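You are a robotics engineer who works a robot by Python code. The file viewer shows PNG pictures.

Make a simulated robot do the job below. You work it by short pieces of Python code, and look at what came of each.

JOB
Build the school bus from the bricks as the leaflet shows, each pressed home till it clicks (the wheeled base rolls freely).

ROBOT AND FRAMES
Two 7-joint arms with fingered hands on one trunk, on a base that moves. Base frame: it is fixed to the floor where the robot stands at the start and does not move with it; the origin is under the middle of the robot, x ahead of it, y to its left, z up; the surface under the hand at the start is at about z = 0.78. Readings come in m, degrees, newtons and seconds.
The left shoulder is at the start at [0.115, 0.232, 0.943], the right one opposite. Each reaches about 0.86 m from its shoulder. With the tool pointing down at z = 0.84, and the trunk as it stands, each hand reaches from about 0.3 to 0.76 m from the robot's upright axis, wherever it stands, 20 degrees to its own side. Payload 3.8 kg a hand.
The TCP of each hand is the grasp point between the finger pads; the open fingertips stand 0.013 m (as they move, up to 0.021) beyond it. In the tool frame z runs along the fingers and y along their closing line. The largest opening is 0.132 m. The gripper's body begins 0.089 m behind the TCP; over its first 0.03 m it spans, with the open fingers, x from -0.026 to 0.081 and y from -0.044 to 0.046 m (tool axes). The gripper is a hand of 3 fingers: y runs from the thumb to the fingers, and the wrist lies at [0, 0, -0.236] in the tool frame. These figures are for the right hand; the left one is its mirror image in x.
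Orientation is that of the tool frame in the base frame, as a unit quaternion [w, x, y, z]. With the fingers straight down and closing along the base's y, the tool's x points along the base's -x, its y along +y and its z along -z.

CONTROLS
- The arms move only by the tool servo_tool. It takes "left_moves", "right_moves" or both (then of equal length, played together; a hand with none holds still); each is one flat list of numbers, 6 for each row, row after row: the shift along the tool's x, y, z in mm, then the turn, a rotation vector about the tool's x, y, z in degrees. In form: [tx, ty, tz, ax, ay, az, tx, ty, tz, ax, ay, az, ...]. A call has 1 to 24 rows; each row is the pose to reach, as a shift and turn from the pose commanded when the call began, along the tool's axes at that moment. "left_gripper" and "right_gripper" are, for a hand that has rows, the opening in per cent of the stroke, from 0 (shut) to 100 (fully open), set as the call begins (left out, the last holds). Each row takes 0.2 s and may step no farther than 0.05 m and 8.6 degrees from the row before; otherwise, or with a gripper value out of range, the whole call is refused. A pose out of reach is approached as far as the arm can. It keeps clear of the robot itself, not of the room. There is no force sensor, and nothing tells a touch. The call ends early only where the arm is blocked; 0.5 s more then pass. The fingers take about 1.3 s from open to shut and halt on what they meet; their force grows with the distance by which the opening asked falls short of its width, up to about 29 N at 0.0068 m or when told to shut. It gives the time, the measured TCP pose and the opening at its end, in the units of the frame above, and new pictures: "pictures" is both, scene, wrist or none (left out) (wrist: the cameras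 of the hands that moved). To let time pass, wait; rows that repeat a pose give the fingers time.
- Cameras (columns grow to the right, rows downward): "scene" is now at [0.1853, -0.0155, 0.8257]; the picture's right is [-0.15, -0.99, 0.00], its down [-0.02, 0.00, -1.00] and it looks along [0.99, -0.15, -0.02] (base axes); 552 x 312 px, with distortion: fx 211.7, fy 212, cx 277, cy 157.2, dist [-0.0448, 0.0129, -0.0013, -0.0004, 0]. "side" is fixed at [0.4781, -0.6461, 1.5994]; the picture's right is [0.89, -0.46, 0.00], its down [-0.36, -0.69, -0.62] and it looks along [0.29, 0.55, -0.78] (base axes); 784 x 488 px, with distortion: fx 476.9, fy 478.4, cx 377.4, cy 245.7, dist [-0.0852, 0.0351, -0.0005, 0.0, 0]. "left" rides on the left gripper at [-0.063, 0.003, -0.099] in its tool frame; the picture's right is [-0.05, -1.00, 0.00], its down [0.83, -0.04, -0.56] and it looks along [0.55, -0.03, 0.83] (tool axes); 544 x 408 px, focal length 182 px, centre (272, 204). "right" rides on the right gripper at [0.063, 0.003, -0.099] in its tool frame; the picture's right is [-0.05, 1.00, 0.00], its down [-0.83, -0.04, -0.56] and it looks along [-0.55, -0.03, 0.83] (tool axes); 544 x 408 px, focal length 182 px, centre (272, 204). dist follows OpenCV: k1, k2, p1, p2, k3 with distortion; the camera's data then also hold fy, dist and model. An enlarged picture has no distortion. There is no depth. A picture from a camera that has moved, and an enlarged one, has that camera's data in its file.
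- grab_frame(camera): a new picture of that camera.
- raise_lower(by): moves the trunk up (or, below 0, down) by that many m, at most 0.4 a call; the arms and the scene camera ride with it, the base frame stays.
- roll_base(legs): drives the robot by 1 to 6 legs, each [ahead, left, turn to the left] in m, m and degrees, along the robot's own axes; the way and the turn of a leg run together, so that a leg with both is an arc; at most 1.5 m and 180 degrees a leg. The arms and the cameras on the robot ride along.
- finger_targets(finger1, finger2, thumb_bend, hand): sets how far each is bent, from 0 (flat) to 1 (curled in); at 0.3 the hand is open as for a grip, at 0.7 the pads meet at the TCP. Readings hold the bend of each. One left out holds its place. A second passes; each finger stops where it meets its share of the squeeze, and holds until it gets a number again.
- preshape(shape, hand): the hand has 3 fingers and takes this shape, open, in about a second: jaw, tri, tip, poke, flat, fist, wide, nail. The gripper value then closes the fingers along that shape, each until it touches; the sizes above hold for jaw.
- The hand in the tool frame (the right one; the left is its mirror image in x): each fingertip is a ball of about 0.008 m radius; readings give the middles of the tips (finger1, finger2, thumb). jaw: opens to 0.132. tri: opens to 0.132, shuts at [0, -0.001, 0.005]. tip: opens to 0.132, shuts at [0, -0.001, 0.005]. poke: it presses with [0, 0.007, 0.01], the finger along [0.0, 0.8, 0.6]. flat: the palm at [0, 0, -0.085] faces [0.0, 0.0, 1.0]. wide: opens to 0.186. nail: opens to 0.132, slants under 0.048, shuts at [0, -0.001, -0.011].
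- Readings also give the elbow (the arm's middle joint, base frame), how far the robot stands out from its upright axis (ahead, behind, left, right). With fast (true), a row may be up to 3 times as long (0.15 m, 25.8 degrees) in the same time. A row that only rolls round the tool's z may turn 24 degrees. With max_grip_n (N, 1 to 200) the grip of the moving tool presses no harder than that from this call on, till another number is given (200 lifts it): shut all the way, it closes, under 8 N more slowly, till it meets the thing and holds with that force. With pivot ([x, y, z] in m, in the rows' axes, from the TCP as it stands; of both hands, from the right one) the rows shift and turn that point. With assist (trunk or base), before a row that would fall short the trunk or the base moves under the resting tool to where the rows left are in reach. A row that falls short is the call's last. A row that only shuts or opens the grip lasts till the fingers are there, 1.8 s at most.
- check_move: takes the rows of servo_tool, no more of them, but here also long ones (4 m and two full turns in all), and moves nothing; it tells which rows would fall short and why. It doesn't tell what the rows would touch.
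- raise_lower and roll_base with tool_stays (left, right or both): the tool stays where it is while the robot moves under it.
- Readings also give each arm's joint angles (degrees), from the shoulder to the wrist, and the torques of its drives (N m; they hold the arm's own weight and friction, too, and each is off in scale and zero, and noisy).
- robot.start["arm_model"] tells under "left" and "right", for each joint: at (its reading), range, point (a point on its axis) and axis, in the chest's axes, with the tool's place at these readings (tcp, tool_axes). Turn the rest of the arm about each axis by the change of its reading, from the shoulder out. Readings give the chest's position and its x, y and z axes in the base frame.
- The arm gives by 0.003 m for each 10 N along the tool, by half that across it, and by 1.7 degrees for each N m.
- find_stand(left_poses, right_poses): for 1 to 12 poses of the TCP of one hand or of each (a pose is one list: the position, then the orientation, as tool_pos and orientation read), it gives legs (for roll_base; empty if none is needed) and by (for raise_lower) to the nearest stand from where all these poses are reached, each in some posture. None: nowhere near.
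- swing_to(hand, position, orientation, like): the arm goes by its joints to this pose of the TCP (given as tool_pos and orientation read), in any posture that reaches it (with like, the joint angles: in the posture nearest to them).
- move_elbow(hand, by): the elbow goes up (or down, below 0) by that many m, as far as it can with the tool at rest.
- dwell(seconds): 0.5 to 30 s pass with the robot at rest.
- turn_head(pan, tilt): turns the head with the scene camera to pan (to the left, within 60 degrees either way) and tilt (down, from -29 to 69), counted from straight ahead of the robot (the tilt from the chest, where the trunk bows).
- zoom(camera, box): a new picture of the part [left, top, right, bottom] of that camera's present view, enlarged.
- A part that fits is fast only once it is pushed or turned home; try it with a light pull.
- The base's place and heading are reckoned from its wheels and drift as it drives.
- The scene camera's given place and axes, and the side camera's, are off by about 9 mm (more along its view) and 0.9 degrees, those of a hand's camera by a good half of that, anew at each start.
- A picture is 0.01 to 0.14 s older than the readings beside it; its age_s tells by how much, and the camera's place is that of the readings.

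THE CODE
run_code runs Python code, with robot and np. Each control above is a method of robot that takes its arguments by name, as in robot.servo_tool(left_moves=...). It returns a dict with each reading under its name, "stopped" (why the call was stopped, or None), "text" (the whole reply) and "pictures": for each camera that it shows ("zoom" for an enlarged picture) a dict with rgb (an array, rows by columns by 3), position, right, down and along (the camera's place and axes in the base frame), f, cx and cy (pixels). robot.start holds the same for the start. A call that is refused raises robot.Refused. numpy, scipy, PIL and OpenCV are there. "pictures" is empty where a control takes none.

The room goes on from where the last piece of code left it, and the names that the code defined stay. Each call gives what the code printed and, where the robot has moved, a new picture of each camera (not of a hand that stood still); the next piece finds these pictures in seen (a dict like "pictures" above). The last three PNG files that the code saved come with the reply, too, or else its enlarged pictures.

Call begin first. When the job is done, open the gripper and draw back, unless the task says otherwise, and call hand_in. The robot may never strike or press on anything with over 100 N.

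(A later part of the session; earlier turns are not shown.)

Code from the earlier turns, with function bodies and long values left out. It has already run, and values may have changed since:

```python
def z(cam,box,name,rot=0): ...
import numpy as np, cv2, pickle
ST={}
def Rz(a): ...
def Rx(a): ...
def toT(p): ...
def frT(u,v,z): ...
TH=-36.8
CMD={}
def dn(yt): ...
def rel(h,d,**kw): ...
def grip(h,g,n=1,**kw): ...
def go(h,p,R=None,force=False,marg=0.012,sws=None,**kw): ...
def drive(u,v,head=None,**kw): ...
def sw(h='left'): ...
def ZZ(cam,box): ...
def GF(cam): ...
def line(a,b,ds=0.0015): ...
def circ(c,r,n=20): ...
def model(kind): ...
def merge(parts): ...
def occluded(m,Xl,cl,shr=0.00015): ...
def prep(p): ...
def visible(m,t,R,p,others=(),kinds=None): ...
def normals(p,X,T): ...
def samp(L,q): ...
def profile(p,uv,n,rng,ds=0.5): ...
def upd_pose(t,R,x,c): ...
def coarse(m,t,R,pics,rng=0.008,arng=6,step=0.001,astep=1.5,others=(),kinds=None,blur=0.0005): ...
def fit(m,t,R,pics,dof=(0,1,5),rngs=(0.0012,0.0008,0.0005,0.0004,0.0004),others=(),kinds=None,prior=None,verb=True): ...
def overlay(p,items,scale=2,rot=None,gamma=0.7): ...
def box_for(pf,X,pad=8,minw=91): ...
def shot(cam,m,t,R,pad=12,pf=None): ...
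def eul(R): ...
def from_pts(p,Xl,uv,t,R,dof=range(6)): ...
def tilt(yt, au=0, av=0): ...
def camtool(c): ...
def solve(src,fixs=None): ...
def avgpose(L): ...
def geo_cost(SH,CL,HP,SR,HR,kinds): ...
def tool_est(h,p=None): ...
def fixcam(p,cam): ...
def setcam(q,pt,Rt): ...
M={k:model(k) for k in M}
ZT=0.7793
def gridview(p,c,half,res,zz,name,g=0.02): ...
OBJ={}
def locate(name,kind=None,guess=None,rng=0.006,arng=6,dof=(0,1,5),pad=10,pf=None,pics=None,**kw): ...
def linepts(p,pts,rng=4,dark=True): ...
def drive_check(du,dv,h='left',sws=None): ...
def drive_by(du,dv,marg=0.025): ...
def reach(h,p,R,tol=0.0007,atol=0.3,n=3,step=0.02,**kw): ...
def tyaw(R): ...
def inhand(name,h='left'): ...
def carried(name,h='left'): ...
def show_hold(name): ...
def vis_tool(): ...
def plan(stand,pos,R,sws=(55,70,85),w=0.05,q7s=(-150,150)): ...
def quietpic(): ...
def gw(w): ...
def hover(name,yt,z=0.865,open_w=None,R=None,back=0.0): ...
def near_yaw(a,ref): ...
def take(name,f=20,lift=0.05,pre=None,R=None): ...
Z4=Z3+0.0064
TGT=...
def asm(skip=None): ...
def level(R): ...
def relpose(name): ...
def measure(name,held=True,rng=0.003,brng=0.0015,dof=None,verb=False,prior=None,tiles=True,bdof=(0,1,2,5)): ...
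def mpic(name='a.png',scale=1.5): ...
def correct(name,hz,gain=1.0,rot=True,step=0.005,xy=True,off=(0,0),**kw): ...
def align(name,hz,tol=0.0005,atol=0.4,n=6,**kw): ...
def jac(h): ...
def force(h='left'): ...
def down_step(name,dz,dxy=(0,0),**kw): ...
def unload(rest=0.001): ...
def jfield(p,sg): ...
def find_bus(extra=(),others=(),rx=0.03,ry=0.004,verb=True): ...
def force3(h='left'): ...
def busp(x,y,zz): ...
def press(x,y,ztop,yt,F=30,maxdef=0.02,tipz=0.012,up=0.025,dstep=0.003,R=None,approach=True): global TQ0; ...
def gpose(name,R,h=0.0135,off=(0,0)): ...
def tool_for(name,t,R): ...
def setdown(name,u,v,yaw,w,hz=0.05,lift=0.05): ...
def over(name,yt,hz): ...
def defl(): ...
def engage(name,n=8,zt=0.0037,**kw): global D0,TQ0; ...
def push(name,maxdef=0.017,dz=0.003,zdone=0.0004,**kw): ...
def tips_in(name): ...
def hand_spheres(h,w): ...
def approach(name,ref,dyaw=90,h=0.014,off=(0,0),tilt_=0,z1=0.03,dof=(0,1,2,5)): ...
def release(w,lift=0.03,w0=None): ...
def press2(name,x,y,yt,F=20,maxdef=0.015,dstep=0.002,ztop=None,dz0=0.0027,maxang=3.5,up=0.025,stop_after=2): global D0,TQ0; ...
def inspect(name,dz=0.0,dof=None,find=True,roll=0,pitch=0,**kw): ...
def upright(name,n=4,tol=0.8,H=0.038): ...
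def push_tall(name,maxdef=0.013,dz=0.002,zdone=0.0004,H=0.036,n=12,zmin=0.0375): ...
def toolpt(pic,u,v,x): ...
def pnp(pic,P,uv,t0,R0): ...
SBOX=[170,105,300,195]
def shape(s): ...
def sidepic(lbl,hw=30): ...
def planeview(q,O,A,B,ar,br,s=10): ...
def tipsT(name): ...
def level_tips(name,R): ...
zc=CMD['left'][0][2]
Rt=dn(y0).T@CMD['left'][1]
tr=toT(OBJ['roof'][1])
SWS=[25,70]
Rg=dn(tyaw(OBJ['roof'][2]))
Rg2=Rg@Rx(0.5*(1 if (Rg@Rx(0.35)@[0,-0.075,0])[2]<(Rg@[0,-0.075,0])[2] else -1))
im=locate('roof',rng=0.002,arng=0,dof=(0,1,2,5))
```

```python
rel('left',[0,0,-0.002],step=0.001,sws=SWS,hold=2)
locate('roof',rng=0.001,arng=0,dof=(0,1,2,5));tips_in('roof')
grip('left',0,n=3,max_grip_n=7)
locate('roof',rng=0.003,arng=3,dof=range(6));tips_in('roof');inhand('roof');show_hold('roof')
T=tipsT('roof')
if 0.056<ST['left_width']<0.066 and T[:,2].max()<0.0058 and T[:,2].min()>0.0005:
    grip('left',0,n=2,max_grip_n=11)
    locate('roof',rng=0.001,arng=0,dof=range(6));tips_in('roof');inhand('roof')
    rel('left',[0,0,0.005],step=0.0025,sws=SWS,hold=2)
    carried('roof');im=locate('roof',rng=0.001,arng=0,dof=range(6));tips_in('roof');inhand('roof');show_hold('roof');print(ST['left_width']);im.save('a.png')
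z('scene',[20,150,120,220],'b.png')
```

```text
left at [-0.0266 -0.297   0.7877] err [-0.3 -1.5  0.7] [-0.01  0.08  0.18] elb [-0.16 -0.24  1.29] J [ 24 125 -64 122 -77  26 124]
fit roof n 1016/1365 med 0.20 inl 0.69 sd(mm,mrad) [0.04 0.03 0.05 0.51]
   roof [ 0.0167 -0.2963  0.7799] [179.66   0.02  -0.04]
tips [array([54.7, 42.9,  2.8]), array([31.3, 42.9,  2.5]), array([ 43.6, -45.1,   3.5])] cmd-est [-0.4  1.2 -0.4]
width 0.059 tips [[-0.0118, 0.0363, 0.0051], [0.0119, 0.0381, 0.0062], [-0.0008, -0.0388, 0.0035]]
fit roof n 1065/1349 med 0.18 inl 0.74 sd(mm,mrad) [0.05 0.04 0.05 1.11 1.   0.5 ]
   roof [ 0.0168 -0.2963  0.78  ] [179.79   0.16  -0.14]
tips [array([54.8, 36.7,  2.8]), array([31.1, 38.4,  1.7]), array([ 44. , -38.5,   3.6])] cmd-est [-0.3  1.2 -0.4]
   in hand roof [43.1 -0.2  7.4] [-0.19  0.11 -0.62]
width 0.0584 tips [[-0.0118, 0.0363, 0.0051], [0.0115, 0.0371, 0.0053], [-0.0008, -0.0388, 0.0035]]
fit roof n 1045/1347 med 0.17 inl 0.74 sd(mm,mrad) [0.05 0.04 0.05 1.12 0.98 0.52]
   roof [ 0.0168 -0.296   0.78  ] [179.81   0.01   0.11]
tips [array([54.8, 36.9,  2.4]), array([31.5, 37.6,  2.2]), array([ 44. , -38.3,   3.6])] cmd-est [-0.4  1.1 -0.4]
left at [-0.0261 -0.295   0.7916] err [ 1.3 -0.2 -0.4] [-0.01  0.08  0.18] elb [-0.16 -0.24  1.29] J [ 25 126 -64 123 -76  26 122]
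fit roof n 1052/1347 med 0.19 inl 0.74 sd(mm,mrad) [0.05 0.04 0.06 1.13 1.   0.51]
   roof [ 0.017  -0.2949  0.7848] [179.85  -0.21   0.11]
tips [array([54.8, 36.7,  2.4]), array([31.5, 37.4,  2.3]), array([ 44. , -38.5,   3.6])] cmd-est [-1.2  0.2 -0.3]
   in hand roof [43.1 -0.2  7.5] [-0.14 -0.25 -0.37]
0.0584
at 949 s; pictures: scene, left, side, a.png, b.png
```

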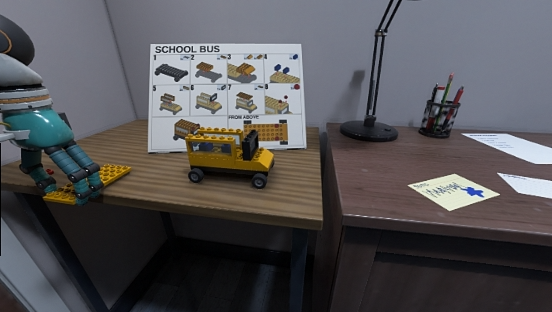

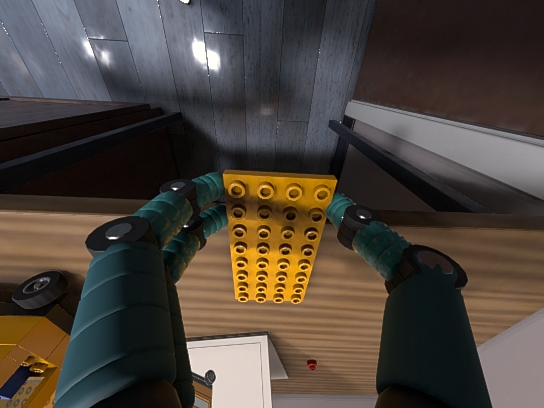

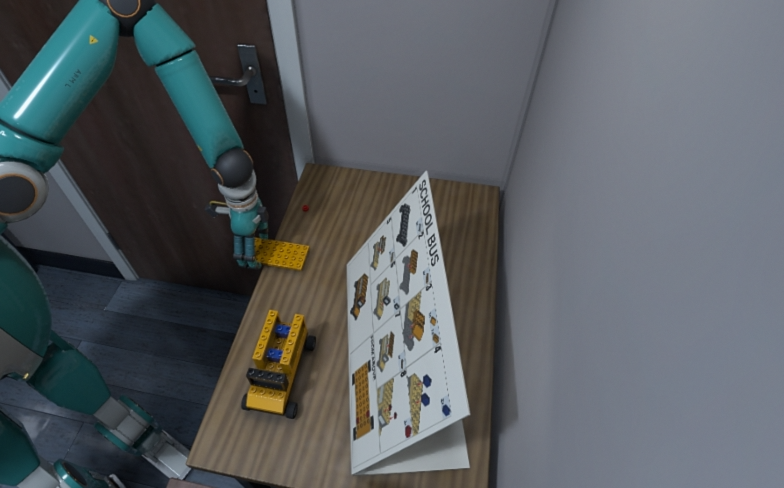

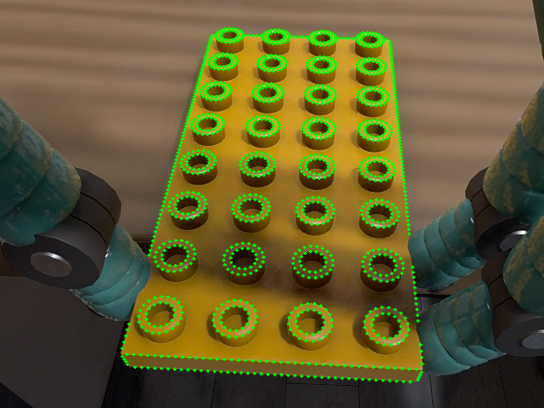

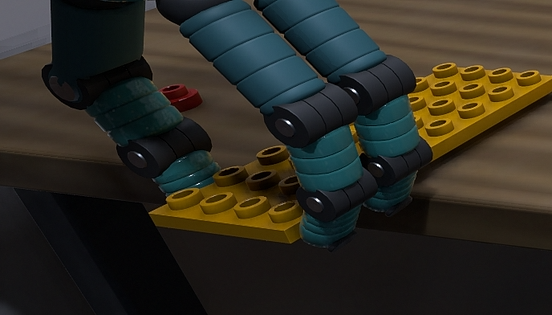

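```python
rel('left',[0,0,0.02],step=0.008,sws=SWS)
SWS=[30,85]
go('left',frT(0.06,-0.31,0.85),sws=SWS,step=0.015)
go('left',frT(0.09,-0.36,0.93),dn(135),sws=SWS,step=0.015)
go('left',frT(0.10,-0.42,0.94),dn(45),sws=[45,95],step=0.015)
SWS=[55,100]
go('left',frT(0.11,-0.50,0.94),dn(-30),sws=SWS,step=0.015)
go('left',frT(0.107,-0.58,0.94),dn(-89.3),sws=SWS,step=0.015,hold=2)
carried('roof');locate('roof',rng=0.001,arng=0,dof=range(6));inhand('roof');show_hold('roof');tips_in('roof')
find_bus(others=[(M['roof'],)+OBJ['roof'][1:]])
over('roof',-89.3,0.03)
measure('roof');mpic();print(sw())
z('scene',SBOX,'b.png')
```

```text
left at [-0.0274 -0.2955  0.8124] err [0.  0.2 0.4] [-0.01  0.08  0.18] elb [-0.17 -0.25  1.31] J [ 27 130 -65 124 -70  27 118]
left at [ 0.0625 -0.3106  0.8477] err [ 1.7 -2.  -2.3] [-0.01  0.08  0.18] elb [-0.15 -0.24  1.28] J [ 31 122 -52 109 -64  47 114]
left at [ 0.0916 -0.3607  0.9315] err [ 0.9 -1.5  1.5] [-0.11  0.4  -0.01] elb [-0.16 -0.24  1.28] J [ 42 121 -42 108 -65  66  77]
left at [ 0.0996 -0.4201  0.9401] err [-0.4  0.2  0.1] [-0.34 -0.02 -0.18] elb [-0.13 -0.23  1.23] J [ 46 110 -34 110 -74  78   0]
left at [ 0.1097 -0.5018  0.9377] err [-1.3 -1.2 -2.3] [-0.06 -0.1  -0.2 ] elb [-0.07 -0.26  1.16] J [ 59  91 -34 109 -85  93 -60]
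left at [ 0.1072 -0.5807  0.9403] err [-0.2 -0.7  0.3] [-0.1  -0.05 -0.15] elb [-0.02 -0.32  1.12] J [  69   77  -37  108  -91  101 -110]
fit roof n 1007/1342 med 0.20 inl 0.71 sd(mm,mrad) [0.05 0.07 0.07 1.07 1.19 0.55]
   roof [ 0.1069 -0.5372  0.9325] [-89.59  -0.51  -0.24]
   in hand roof [43.3 -0.3  7.9] [-0.1  -0.45 -0.35]
tips [array([55.1, 36.7,  2.6]), array([31.8, 37.4,  2.6]), array([ 44.2, -38.5,   3.8])] cmd-est [-0.2  0.7 -0.4]
  bus [ 0.107  -0.556   0.7977] -89.2 moved [-0.  -0.2 -0.7] score 0.72 next 0.28 inl 0.63
left at [ 0.1086 -0.5832  0.9043] err [ 0.9 -0.4 -1.4] [-0.2  -0.11  0.05] elb [-0.02 -0.32  1.1 ] J [  66   76  -39  108  -94   98 -109]
  bus [ 0.1074 -0.5558  0.7975] -89.26 moved [-0.2  0.4 -0.2] score 0.79 next 0.33 inl 0.67
  roof rel mm [ 0.1   0.8  29.05] yaw,pitch,roll [-0.03 -0.18  0.15] inl 0.60 0.71 bus [ 0.1073 -0.556   0.798 ] -89.15 hand [43.2 -0.3  7.9]
98.2
at 964 s; pictures: scene, left, side, a.png, b.png
```

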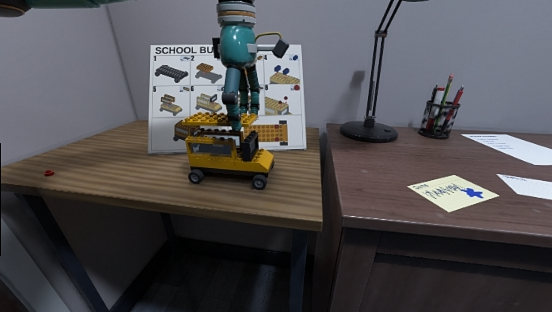

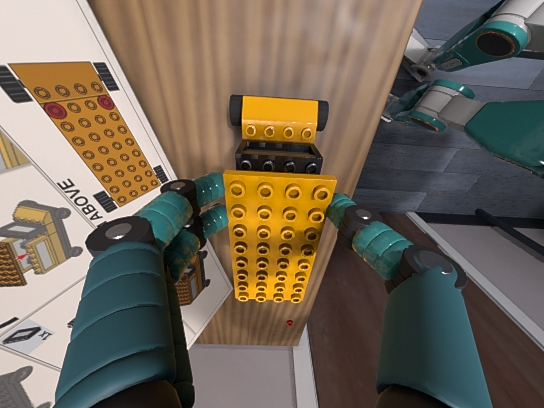

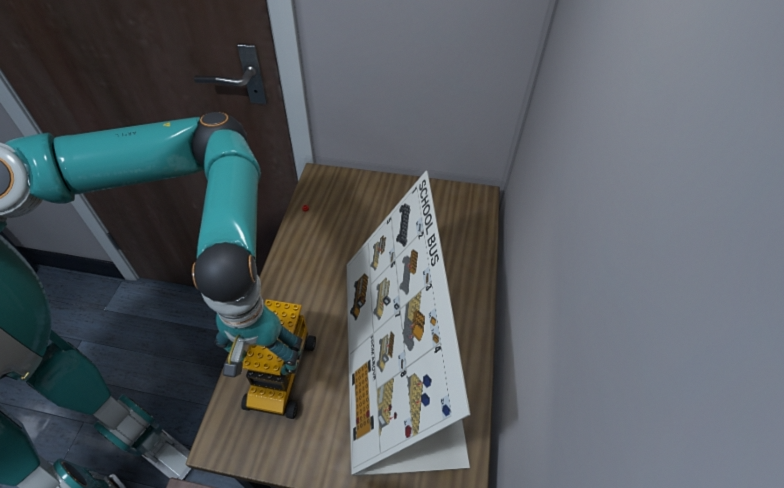

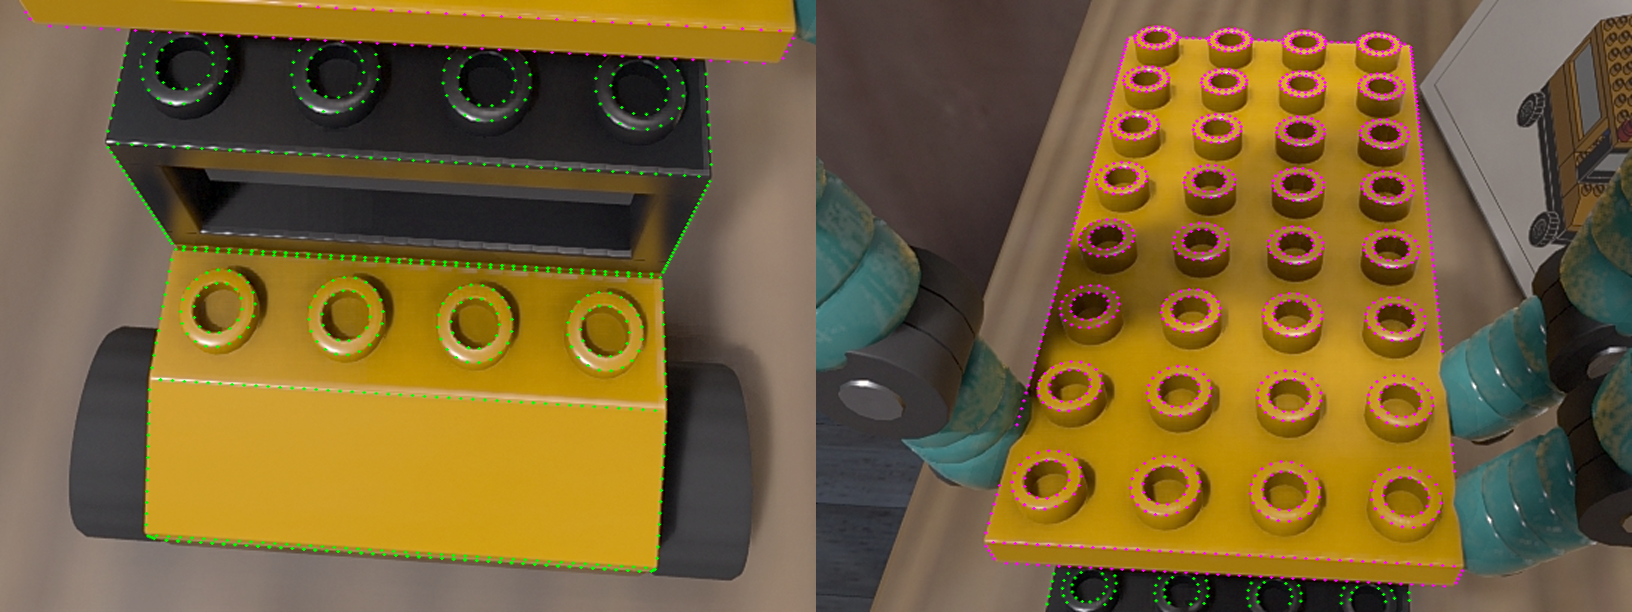

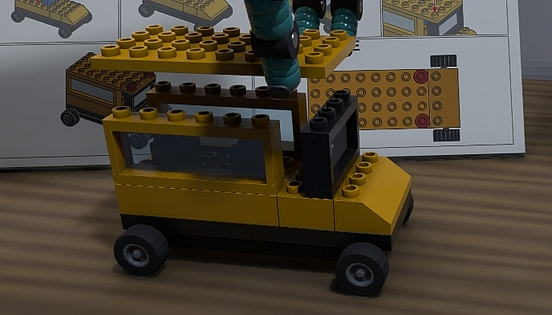

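```python
correct('roof',0.014);measure('roof')
correct('roof',0.008);measure('roof')
d,Rl=relpose('roof')
if np.abs(d[:2]).max()>0.001: correct('roof',0.0075,gain=0.6);measure('roof')
ok=engage('roof');print(ok)
mpic()
z('scene',[180,115,280,175],'b.png')
```

```text
roof rel mm [ 0.49 -0.94 14.4 ] yaw,pitch,roll [-0.05  0.26 -0.01] inl 0.63 0.74 bus [ 0.1063 -0.556   0.7984] -89.22 hand [43.2 -0.3  7.9]
  roof rel mm [-1.79  0.09  8.42] yaw,pitch,roll [-0.   -0.26  0.17] inl 0.59 0.73 bus [ 0.1073 -0.5566  0.7978] -89.2 hand [43.2 -0.3  7.9]
  roof rel mm [-0.11 -0.48  7.64] yaw,pitch,roll [-0.03  0.1  -0.44] inl 0.59 0.76 bus [ 0.1067 -0.5559  0.7982] -89.27 hand [43.3 -0.3  7.9]
cmd-est [ 0.2  0.6 -1.6] F -0.7 w 0.0584   roof rel mm [0.68 0.72 6.55] yaw,pitch,roll [ 0.03  0.09 -0.43] inl 0.52 0.75 bus [ 0.1069 -0.5565  0.7989] -89.22 hand [43.2 -0.3  7.9]
cmd-est [-0.6  0.3 -0.3] F -0.8 w 0.0584   roof rel mm [0.12 0.03 4.27] yaw,pitch,roll [ 0.01  0.29 -0.45] inl 0.52 0.73 bus [ 0.1075 -0.5558  0.7985] -89.27 hand [43.3 -0.3  7.8]
cmd-est [-0.2  0.3 -1.1] F 0.0 w 0.0586   roof rel mm [0.14 0.03 3.8 ] yaw,pitch,roll [ 0.    0.42 -0.2 ] inl 0.59 0.74 bus [ 0.1071 -0.556   0.7987] -89.3 hand [43.3 -0.4  7.4]
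cmd-est [-0.2  0.5 -2. ] F 2.9 w 0.0586   roof rel mm [ 0.04 -0.04  3.76] yaw,pitch,roll [ 0.01  0.53 -0.25] inl 0.50 0.74 bus [ 0.1073 -0.5563  0.7986] -89.28 hand [43.3 -0.4  6.8]
cmd-est [-0.2  0.5 -2.9] F 4.8 w 0.0586   roof rel mm [ 0.09 -0.04  3.69] yaw,pitch,roll [ 0.05  0.66 -0.2 ] inl 0.54 0.75 bus [ 0.1073 -0.5562  0.7986] -89.3 hand [43.3 -0.4  6.4]
engaged
True
at 972 s; pictures: scene, left, side, a.png, b.png
```

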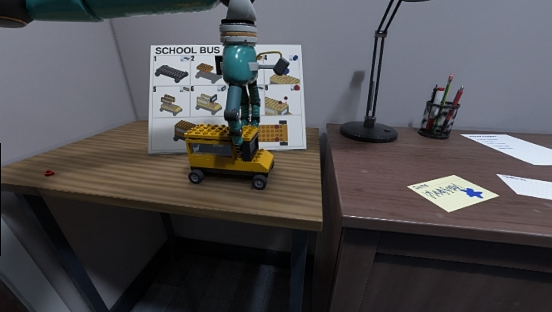

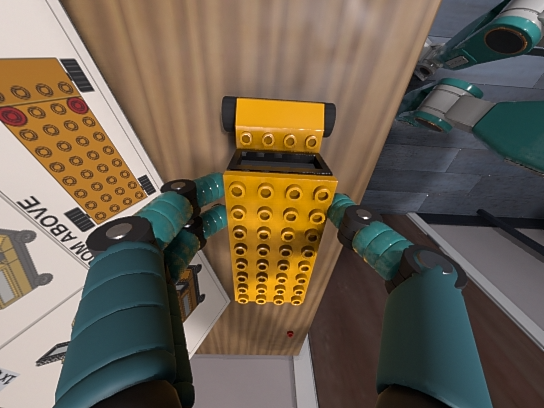

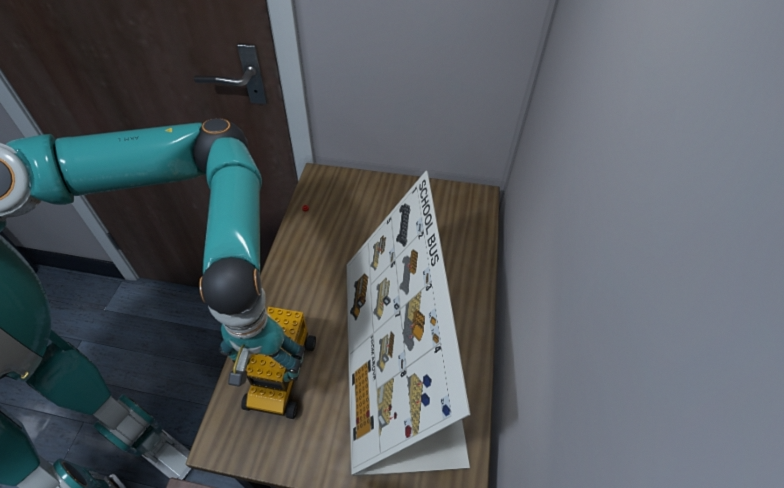

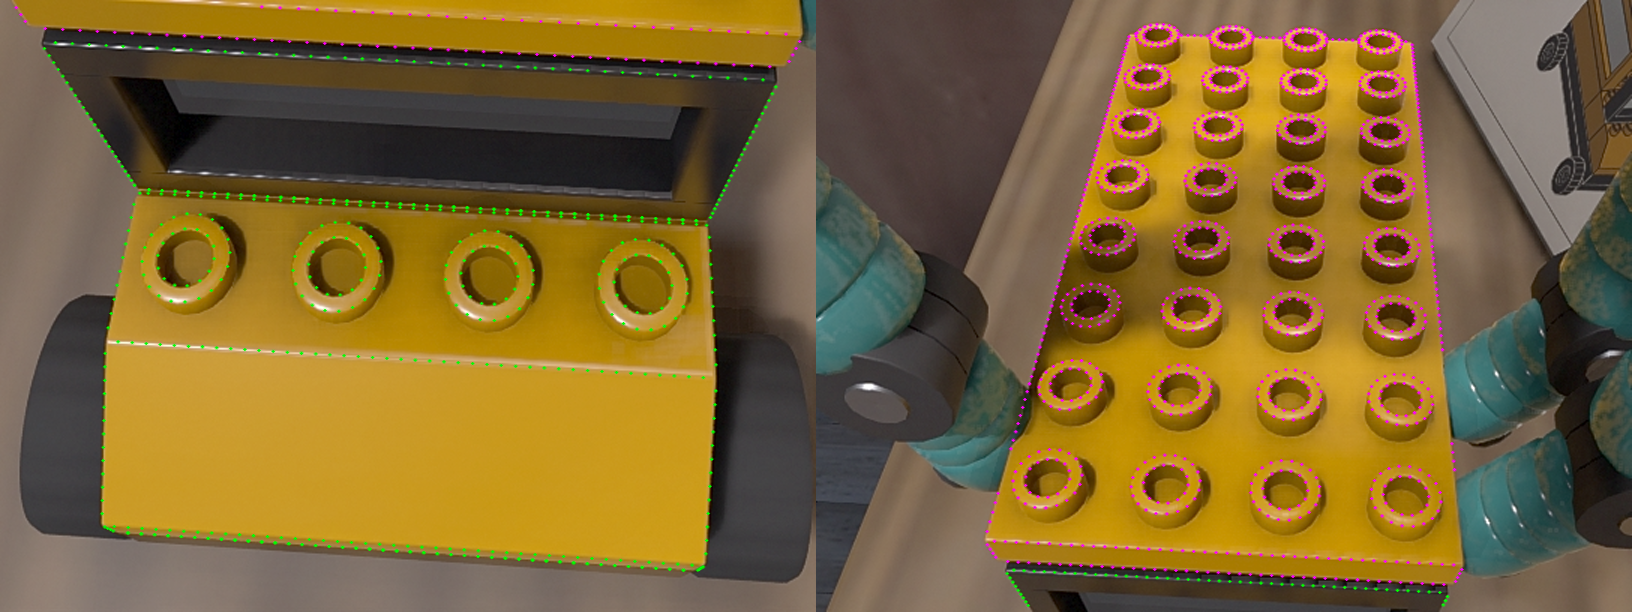

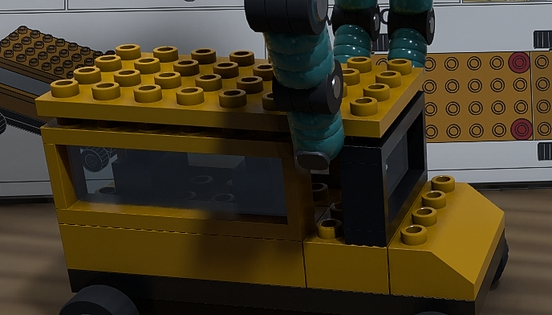

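```python
release(0.078,lift=0.035,w0=0.066)
inspect('roof',0.0035)
mpic()
z('scene',[180,115,280,175],'b.png')
```

```text
width 0.0654 tips [[-0.0125, 0.0403, 0.0058], [0.0118, 0.0393, 0.0055], [0.0005, -0.0421, 0.0037]]
width 0.0767 tips [[-0.0114, 0.0464, 0.0056], [0.0118, 0.0477, 0.0049], [-0.0006, -0.048, 0.0035]]
left at [ 0.1098 -0.5833  0.9121] err [ 1.6 -0.6 -0.6] [ 0.08  0.05 -0.17] elb [-0.02 -0.32  1.11] J [  68   76  -39  107  -94   99 -109]
  bus [ 0.1075 -0.5561  0.7984] -89.27 moved [-0.1  0.3 -0.3] score 0.72 next 0.48 inl 0.55
  roof rel mm [0.12 0.15 4.04] yaw,pitch,roll [-0.07  0.68 -0.25] inl 0.55 0.76 bus [ 0.1074 -0.556   0.798 ] -89.21 hand 
at 976 s; pictures: scene, left, side, a.png, b.png
```

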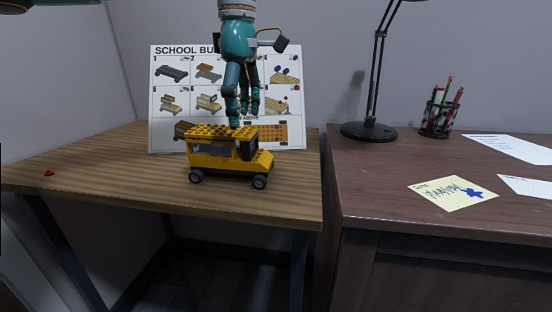

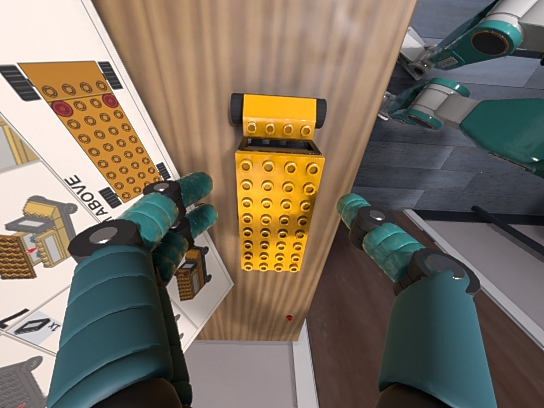

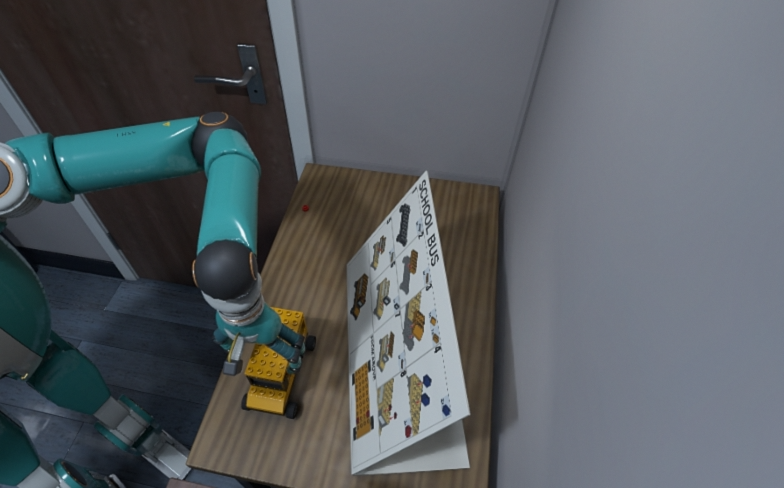

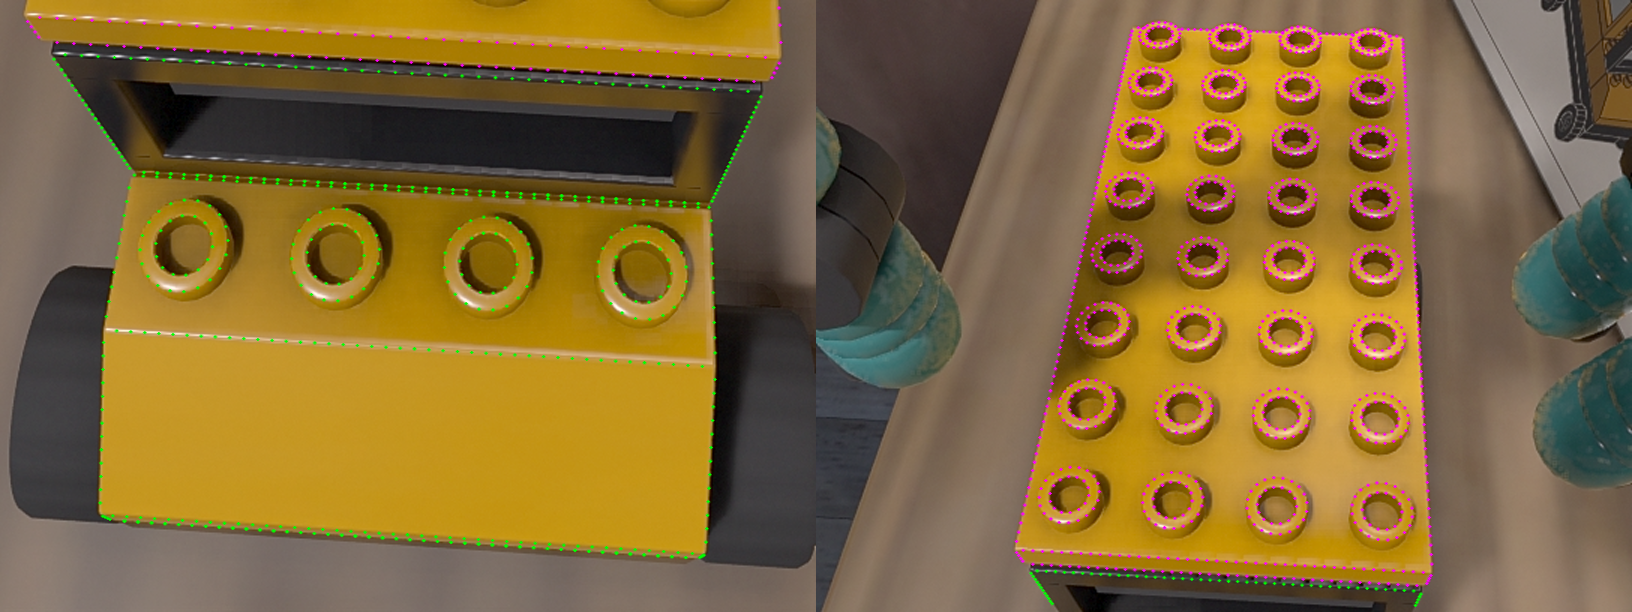

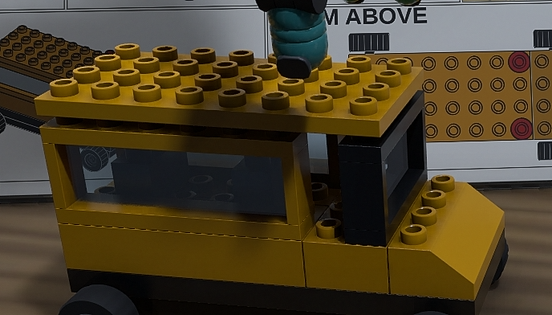

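```python
grip('left',0,n=3,max_grip_n=29)
go('left',busp(-0.018,0,Z4+0.05),dn(0.7),sws=SWS,hold=2)
inspect('roof',0.004,pitch=0.6)
mpic()
ztop=Z4+0.004;x0,y0=-0.018,0.0
p=busp(x0,y0,ztop+0.004+0.013)
reach('left',p+[0,0,0.006],dn(0.7),tol=0.0007,atol=0.5,n=3)
TQ0=np.array(ST['left_joint torques']);D0=defl()
def pstep(name,dstep=0.002):
    go('left',CMD['left'][0]-[0,0,dstep],step=0.001,hold=2,quiet=True,sws=SWS)
    pt=tool_est('left')[0];_,tb,Rb=OBJ['base']
    print('tcp',((Rb.T@(pt-tb))*1000).round(1),'def %.1f F %.1f'%((defl()-D0)*1000,force()),end=' ')
    return measure(name,held=False,rng=0.002,brng=0.002)
for i in range(9):
    d,Rl=pstep('roof')
    if force()>14 or np.abs(d[:2]).max()>0.0012 or fit.info['inl']<0.45: break
mpic();z('scene',[180,105,280,165],'b.png')
```

```text
width 0.0001 tips [[-0.0125, 0.0021, 0.0025], [0.0122, 0.0015, 0.0031], [-0.0005, 0.0019, 0.0]]
left at [ 0.1089 -0.5389  0.9251] err [ 0.9 -1.8  0.3] [ 0.11 -0.04 -0.01] elb [-0.05 -0.29  1.13] J [ 62  83 -34 109 -90  96 -24]
  bus [ 0.1072 -0.5563  0.798 ] -89.24 moved [ 0.3 -0.2  0. ] score 0.68 next 0.50 inl 0.60
  roof rel mm [-0.03  0.1   3.61] yaw,pitch,roll [ 0.04  0.43 -0.47] inl 0.64 0.66 bus [ 0.1071 -0.5563  0.7987] -89.33 hand 
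left at [ 0.1071 -0.5381  0.9021] off [ 0.3  0.1 -0.4] 0.42 n 2 elb [-0.05 -0.28  1.12] J [ 59  83 -35 110 -92  93 -25]
tcp [-18.3  -0.3 101.4] def -0.0 F 0.2   roof rel mm [-0.03  0.09  3.6 ] yaw,pitch,roll [ 0.05  0.36 -0.56] inl 0.62 0.61 bus [ 0.1069 -0.5569  0.7984] -89.34 hand 
tcp [-19.   -0.2  99.5] def -0.2 F 0.3   roof rel mm [-0.03  0.09  3.5 ] yaw,pitch,roll [ 0.04  0.38 -0.54] inl 0.64 0.61 bus [ 0.1067 -0.5566  0.7988] -89.34 hand 
tcp [-18.9   0.3  97.6] def 0.3 F -0.0   roof rel mm [-0.08  0.11  3.61] yaw,pitch,roll [ 0.04  0.37 -0.62] inl 0.65 0.57 bus [ 0.107  -0.5565  0.7982] -89.34 hand 
tcp [-18.4   0.   96.7] def 0.8 F 1.9   roof rel mm [-0.02  0.06  3.61] yaw,pitch,roll [ 0.03  0.4  -0.52] inl 0.64 0.59 bus [ 0.1071 -0.5556  0.799 ] -89.35 hand 
tcp [-17.6  -0.2  95.5] def 2.3 F 3.9   roof rel mm [-0.04  0.05  3.42] yaw,pitch,roll [ 0.03  0.24 -0.44] inl 0.64 0.58 bus [ 0.1071 -0.5556  0.799 ] -89.33 hand 
tcp [-17.6  -0.1  94.5] def 3.3 F 7.9   roof rel mm [-0.04  0.05  3.32] yaw,pitch,roll [ 0.04  0.08 -0.27] inl 0.65 0.58 bus [ 0.1072 -0.5561  0.7985] -89.31 hand 
tcp [-17.8  -0.7  94.2] def 4.6 F 7.5   roof rel mm [0.51 0.32 0.06] yaw,pitch,roll [ 0.28  0.15 -0.32] inl 0.49 0.19 bus [ 0.1072 -0.553   0.8014] -89.31 hand
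at 992 s; pictures: scene, left, side, a.png, b.png
```

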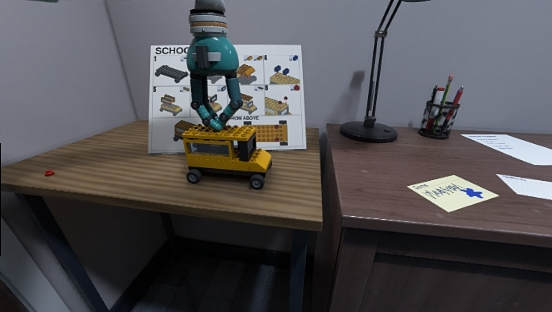

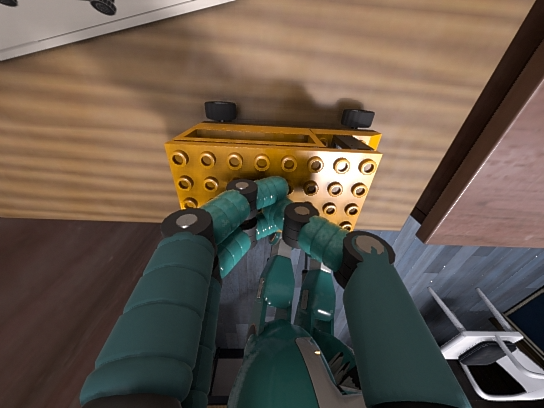

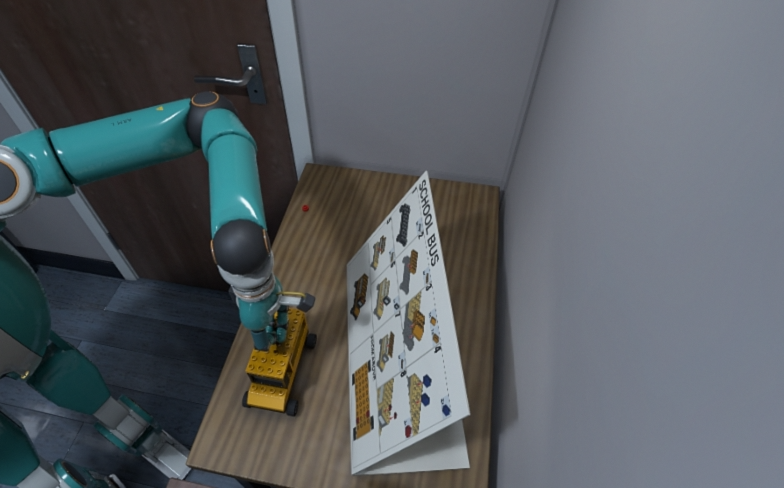

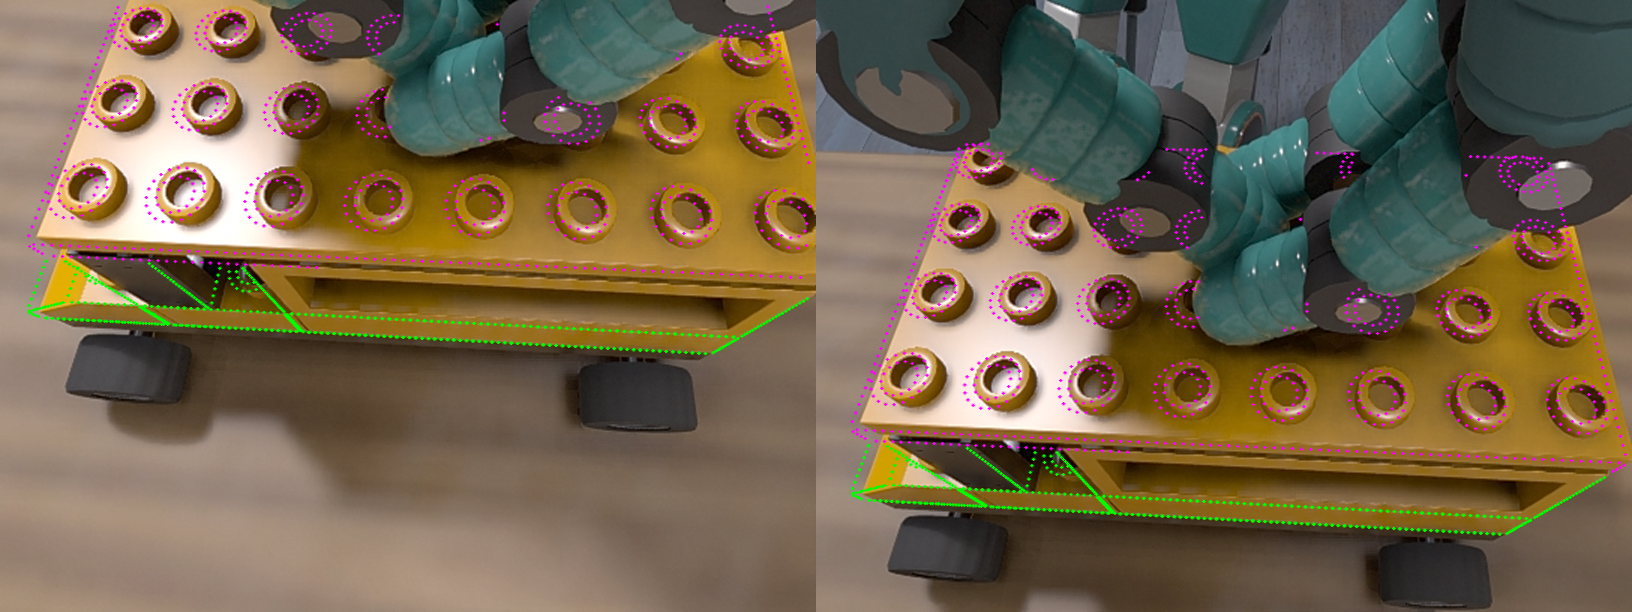

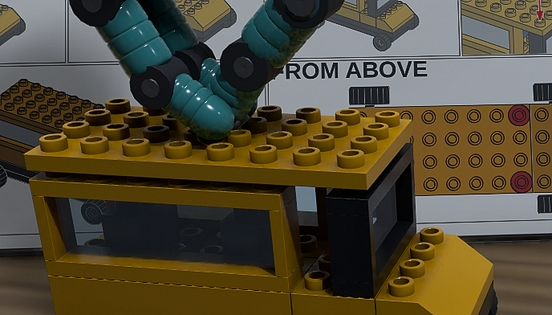

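```python
OBJ['base']=(OBJ['base'][0],frT(0.1072,-0.550,0.7987),Rz(TH-89.32))
d,Rl=inspect('roof',0.0033)
def pstep(name,dstep=0.002,dxy=(0,0)):
    Rb=OBJ['base'][2];d,_=relpose(name)
    go('left',CMD['left'][0]+Rb@[dxy[0],dxy[1],-dstep],step=0.001,hold=2,quiet=True,sws=SWS)
    pt=tool_est('left')[0];_,tb,Rb=OBJ['base']
    print('tcp',((Rb.T@(pt-tb))*1000).round(1),'def %.1f F %.1f'%((defl()-D0)*1000,force()),np.array(ST['left_fingertips']).round(4).tolist())
    d2,Rl=inspect(name,max(0,d[2]))
    if fit.info['inl']<0.45: d2,Rl=inspect(name,0.0)
    return d2,Rl
for i in range(5):
    d,Rl=pstep('roof')
    if force()>25 or np.abs(d[:2]).max()>0.0012 or fit.info['inl']<0.45: break
mpic();z('scene',[180,105,280,165],'b.png')
```

```text
bus [ 0.1067 -0.552   0.7981] -89.3 moved [ 2.  -0.5 -0.6] score 0.59 next 0.45 inl 0.60
  roof rel mm [-0.01  0.06  3.3 ] yaw,pitch,roll [ 0.03  0.09 -0.34] inl 0.64 0.60 bus [ 0.1066 -0.552   0.7983] -89.31 hand 
tcp [-13.4   0.6  95.2] def 7.4 F 12.7 [[-0.0115, 0.0008, 0.0037], [0.0123, 0.0018, 0.0043], [-0.0001, 0.0001, 0.0008]]
  bus [ 0.1073 -0.5521  0.7987] -89.27 moved [0.1 0.6 0.4] score 0.57 next 0.44 inl 0.60
  roof rel mm [-0.08  0.06  3.27] yaw,pitch,roll [ 0.04  0.02 -0.27] inl 0.64 0.61 bus [ 0.1072 -0.5522  0.7989] -89.28 hand 
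tcp [-12.9  -0.2  94.9] def 9.6 F 16.6 [[-0.0115, 0.0008, 0.0037], [0.0123, 0.0014, 0.0034], [-0.0001, 0.0001, 0.0008]]
  bus [ 0.1071 -0.5529  0.799 ] -89.33 moved [ 0.7 -0.2  0.2] score 0.65 next 0.49 inl 0.61
  roof rel mm [-0.08  0.05  3.14] yaw,pitch,roll [ 0.03 -0.02 -0.21] inl 0.65 0.60 bus [ 0.1071 -0.5529  0.7993] -89.32 hand 
tcp [-13.1   0.3  94.3] def 11.4 F 18.3 [[-0.0115, 0.0008, 0.0037], [0.0123, 0.0014, 0.0034], [-0.0001, 0.0001, 0.0008]]
  bus [ 0.1076 -0.5533  0.7991] -89.29 moved [ 0.4  0.5 -0.2] score 0.59 next 0.45 inl 0.62
  roof rel mm [-0.07  0.06  3.25] yaw,pitch,roll [ 0.    0.07 -0.18] inl 0.65 0.61 bus [ 0.1075 -0.5534  0.7991] -89.29 hand 
tcp [-13.2   0.2  93.7] def 12.7 F 21.9 [[-0.0122, 0.0011, 0.0027], [0.0123, 0.0014, 0.0034], [-0.0001, 0.0001, 0.0008]]
  bus [ 0.1077 -0.5539  0.7983] -89.34 moved [ 0.5  0.2 -0.8] score 0.59 next 0.45 inl 0.58
  roof rel mm [-0.11  0.09  3.19] yaw,pitch,roll [ 0.05 -0.05 -0.24] inl 0.62 0.62 bus [ 0.1077 -0.5539  0.7985] -89.33 hand 
tcp [-14.8  -0.2  94.1] def 14.5 F 25.7 [[-0.0122, 0.0011, 0.0027], [0.0123, 0.0014, 0.0034], [-0.0001, 0.0001, 0.0008]]
  bus [ 0.1076 -0.5531  0.7984] -89.35 moved [-0.8 -0.1 -0.1] score 0.63 next 0.48 inl 0.60
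  roof rel mm [-0.09  0.1   3.07] yaw,pitch,roll [ 0.04 -0.02 -0.15] inl 0.64 0.60 bus [ 0.1075 -0.5532  0.7987] -89.35 hand
at 996 s; pictures: scene, side, a.png, b.png
```

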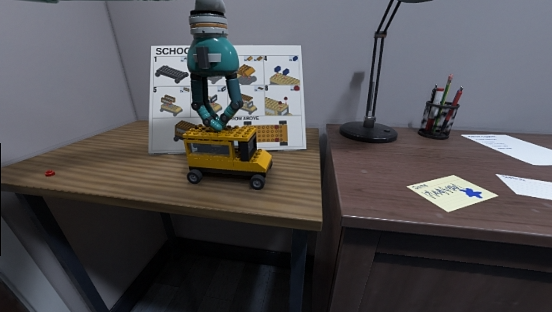

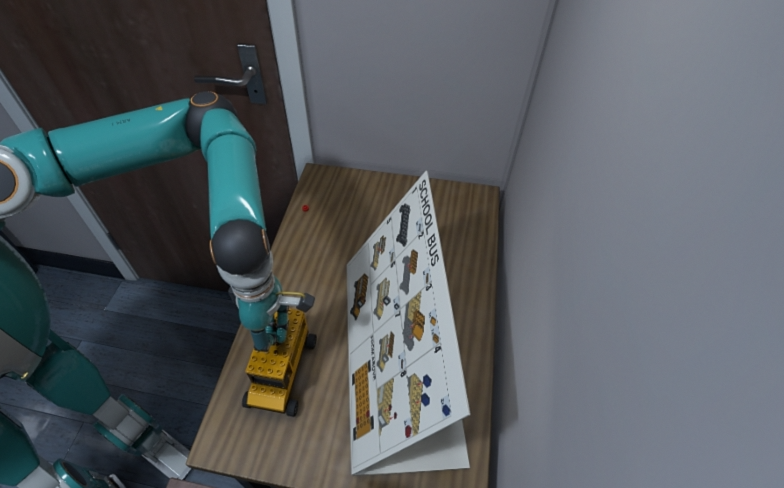

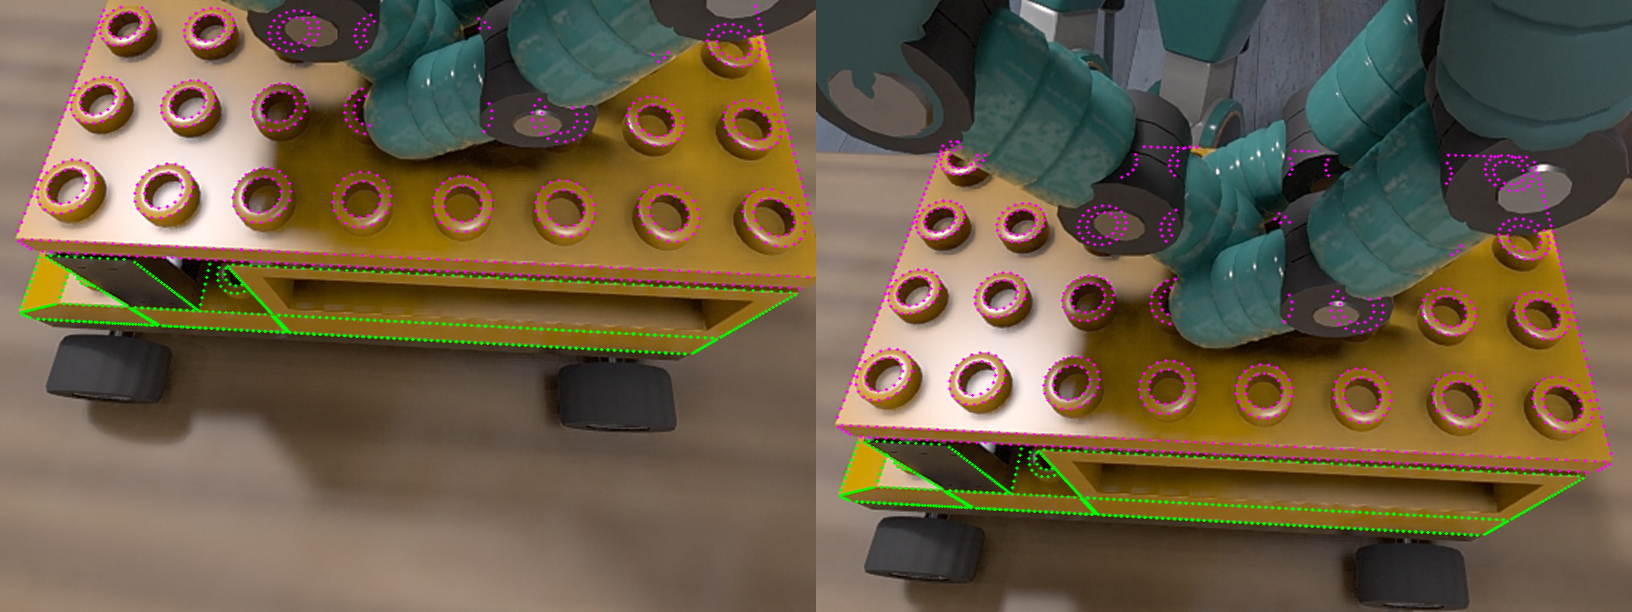

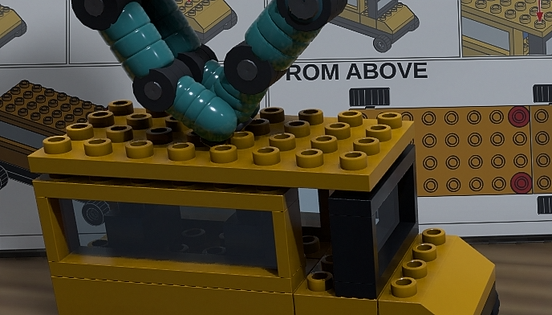

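```python
def lift_off(up=0.02):
    unload(0.0)
    rel('left',[0,0,0.004],step=0.002,sws=SWS,quiet=True)
    rel('left',[0,0,up],step=0.01,sws=SWS,hold=2,quiet=True)
def press_at(name,x,y,ztop,yt,Fmax=32,maxdef=0.019,done=None,n=16,pitch=0,dz=0.003):
    global TQ0,D0
    R=dn(yt);p=busp(x,y,ztop+0.004+0.013)
    go('left',p+[0,0,0.015],R,sws=SWS,hold=2,quiet=True);inspect(name,dz,pitch=pitch)
    p=busp(x,y,ztop+0.004+0.013)
    reach('left',p+[0,0,0.003],R,tol=0.0008,atol=0.5,n=3)
    TQ0=np.array(ST['left_joint torques']);D0=defl();k=0
    for i in range(n):
        d,Rl=relpose(name);pt_=np.degrees(np.arcsin(-Rl[2,0]))*np.sign(Rl[0,0])
        go('left',CMD['left'][0]-[0,0,0.002],step=0.001,hold=2,quiet=True,sws=SWS)
        pt=tool_est('left')[0];_,tb,Rb=OBJ['base']
        print('tcp',((Rb.T@(pt-tb))*1000).round(1),'def %.1f F %.1f'%((defl()-D0)*1000,force()))
        if force()<3 and defl()-D0<0.002: continue
        d,Rl=inspect(name,max(0,d[2]),pitch=pt_)
        if fit.info['inl']<0.45: d,Rl=measure(name,held=False,rng=0.003,brng=0.001)
        zloc=d[2]+(Rl@np.array([x-TGT[name][0],0,0]))[2]*np.sign(Rl[0,0])
        if zloc<0.0006: k+=1
        if k>=2 or force()>Fmax or defl()-D0>maxdef or np.abs(d[:2]).max()>0.0012 or fit.info['inl']<0.4: break
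lift_off()
press_at('roof',0.030,0,Z4+0.003,0.7)
mpic();z('scene',[180,105,280,165],'b.png')
```

```text
bus [ 0.1066 -0.5532  0.7989] -89.4 moved [ 0.  -1.   0.3] score 0.64 next 0.44 inl 0.62
  roof rel mm [0.03 0.13 3.07] yaw,pitch,roll [0.03 0.02 0.02] inl 0.62 0.63 bus [ 0.1065 -0.5531  0.7989] -89.36 hand 
left at [ 0.1063 -0.5833  0.8979] off [-0.5  0.2 -0.9] 0.09 n 3 elb [-0.03 -0.32  1.1 ] J [ 65  75 -38 108 -95  97 -20]
tcp [29.8 -1.4 97.3] def 0.3 F 0.0
tcp [30.7 -1.  95.5] def 0.5 F 0.5
tcp [30.5 -0.9 95. ] def 2.0 F 3.8
  bus [ 0.1066 -0.5505  0.799 ] -89.3 moved [-2.6  0.1  0.1] score 0.65 next 0.46 inl 0.59
  roof rel mm [0.03 0.13 3.17] yaw,pitch,roll [ 0.04  0.05 -0.09] inl 0.61 0.59 bus [ 0.1065 -0.5505  0.799 ] -89.3 hand 
tcp [33.3 -1.2 94.6] def 3.7 F 6.5
  bus [ 0.1065 -0.5496  0.7983] -89.31 moved [-0.9 -0.1 -0.7] score 0.61 next 0.43 inl 0.58
  roof rel mm [0.05 0.13 3.15] yaw,pitch,roll [ 0.04  0.11 -0.11] inl 0.60 0.59 bus [ 0.1064 -0.5496  0.7984] -89.31 hand 
tcp [34.5 -0.9 95.1] def 5.6 F 8.9
  bus [ 0.1066 -0.5502  0.7984] -89.3 moved [0.5 0.2 0. ] score 0.64 next 0.46 inl 0.59
  roof rel mm [0.02 0.15 3.15] yaw,pitch,roll [ 0.04  0.12 -0.11] inl 0.61 0.60 bus [ 0.1065 -0.5501  0.7984] -89.29 hand 
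tcp [34.1 -1.  94.9] def 7.4 F 12.4
  bus [ 0.1067 -0.5505  0.7986] -89.3 moved [0.4 0.1 0.2] score 0.64 next 0.45 inl 0.57
  roof rel mm [0.04 0.11 3.09] yaw,pitch,roll [ 0.03  0.16 -0.1 ] inl 0.61 0.58 bus [ 0.1066 -0.5505  0.7986] -89.3 hand 
tcp [34.  -1.1 94.1] def 8.9 F 15.9
  bus [ 0.1065 -0.551   0.7985] -89.28 moved [ 0.5 -0.1 -0.1] score 0.64 next 0.45 inl 0.55
  roof rel mm [0.06 0.18 3.16] yaw,pitch,roll [ 0.05  0.37 -0.17] inl 0.60 0.57 bus [ 0.1063 -0.5509  0.7984] -89.29 hand 
tcp [34.4 -0.6 91.4] def 7.9 F 15.5
  bus [ 0.1067 -0.5524  0.7982] -89.34 moved [ 1.5  0.3 -0.2] score 0.51 next 0.37 inl 0.37
  roof rel mm [-0.02  0.12  3.33] yaw,pitch,roll [ 0.03  3.02 -0.24] inl 0.59 0.60 bus [ 0.1067 -0.5524  0.7982] -89.35 hand 
tcp [33.2 -0.3 91. ] def 9.4 F 17.0
  bus [ 0.1071 -0.5537  0.7982] -89.34 moved [ 1.3  0.4 -0.1] score 0.49 next 0.37 inl 0.37
  roof rel mm [-0.03  0.17  3.38] yaw,pitch,roll [ 0.02  3.04 -0.26] inl 0.63 0.59 bus [ 0.1071 -0.5536  0.798 ] -89.34 hand 
tcp [31.5 -0.5 91.6] def 11.8 F 18.9
  bus [ 0.1071 -0.5538  0.7974] -89.33 moved [ 0.2  0.  -0.6] score 0.48 next 0.37 inl 0.38
  roof rel mm [0.01 0.15 3.34] yaw,pitch,roll [ 0.01  3.11 -0.24] inl 0.60 0.58 bus [ 0.1074 -0.5537  0.7989] -89.31 hand 
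tcp [30.6 -1.2 90.5] def 13.6 F 21.3
  bus [ 0.1069 -0.5531  0.7987] -89.31 moved [-0.6 -0.5 -0.2] score 0.49 next 0.36 inl 0.38
  roof rel mm [-0.04  0.18  3.38] yaw,pitch,roll [ 0.02  3.05 -0.22] inl 0.61 0.58 bus [ 0.1069 -0.553   0.7987] -89.33 hand 
tcp [32.1 -0.5 90.8] def 15.6 F 24.3
  bus [ 0.1071 -0.554   0.799 ] -89.28 moved [0.9 0.2 0.3] score 0.50 next 0.37 inl 0.37
  roof rel mm [0.   0.17 3.37] yaw,pitch,roll [ 0.02  3.02 -0.2 ] inl 0.62 0.61 bus [ 0.1071 -0.5539  0.7988] -89.29 hand 
tcp [31.8 -0.8 90.6] def 17.5 F 27.8
  bus [ 0.1071 -0.5546  0.7988] -89.33 moved [0.7 0.1 0. ] score 0.52 next 0.38 inl 0.39
  roof rel mm [-0.02  0.14  3.2 ] yaw,pitch,roll [ 0.02  2.97 -0.2 ] inl 0.61 0.60 bus [ 0.1071 -0.5546  0.7988] -89.33 hand 
tcp [31.2 -0.5 90.5] def 19.5 F 30.3
  bus [ 0.1073 -0.5549  0.7986] -89.3 moved [ 0.3  0.2 -0.3] score 0.49 next 0.37 inl 0.39
  roof rel mm [-0.03  0.17  3.13] yaw,pitch,roll [ 0.03  2.89 -0.22] inl 0.60 0.57 bus [ 0.1074 -0.5547  0.7989] -89.31 hand
at 1035 s; pictures: scene, left, side, a.png, b.png
```

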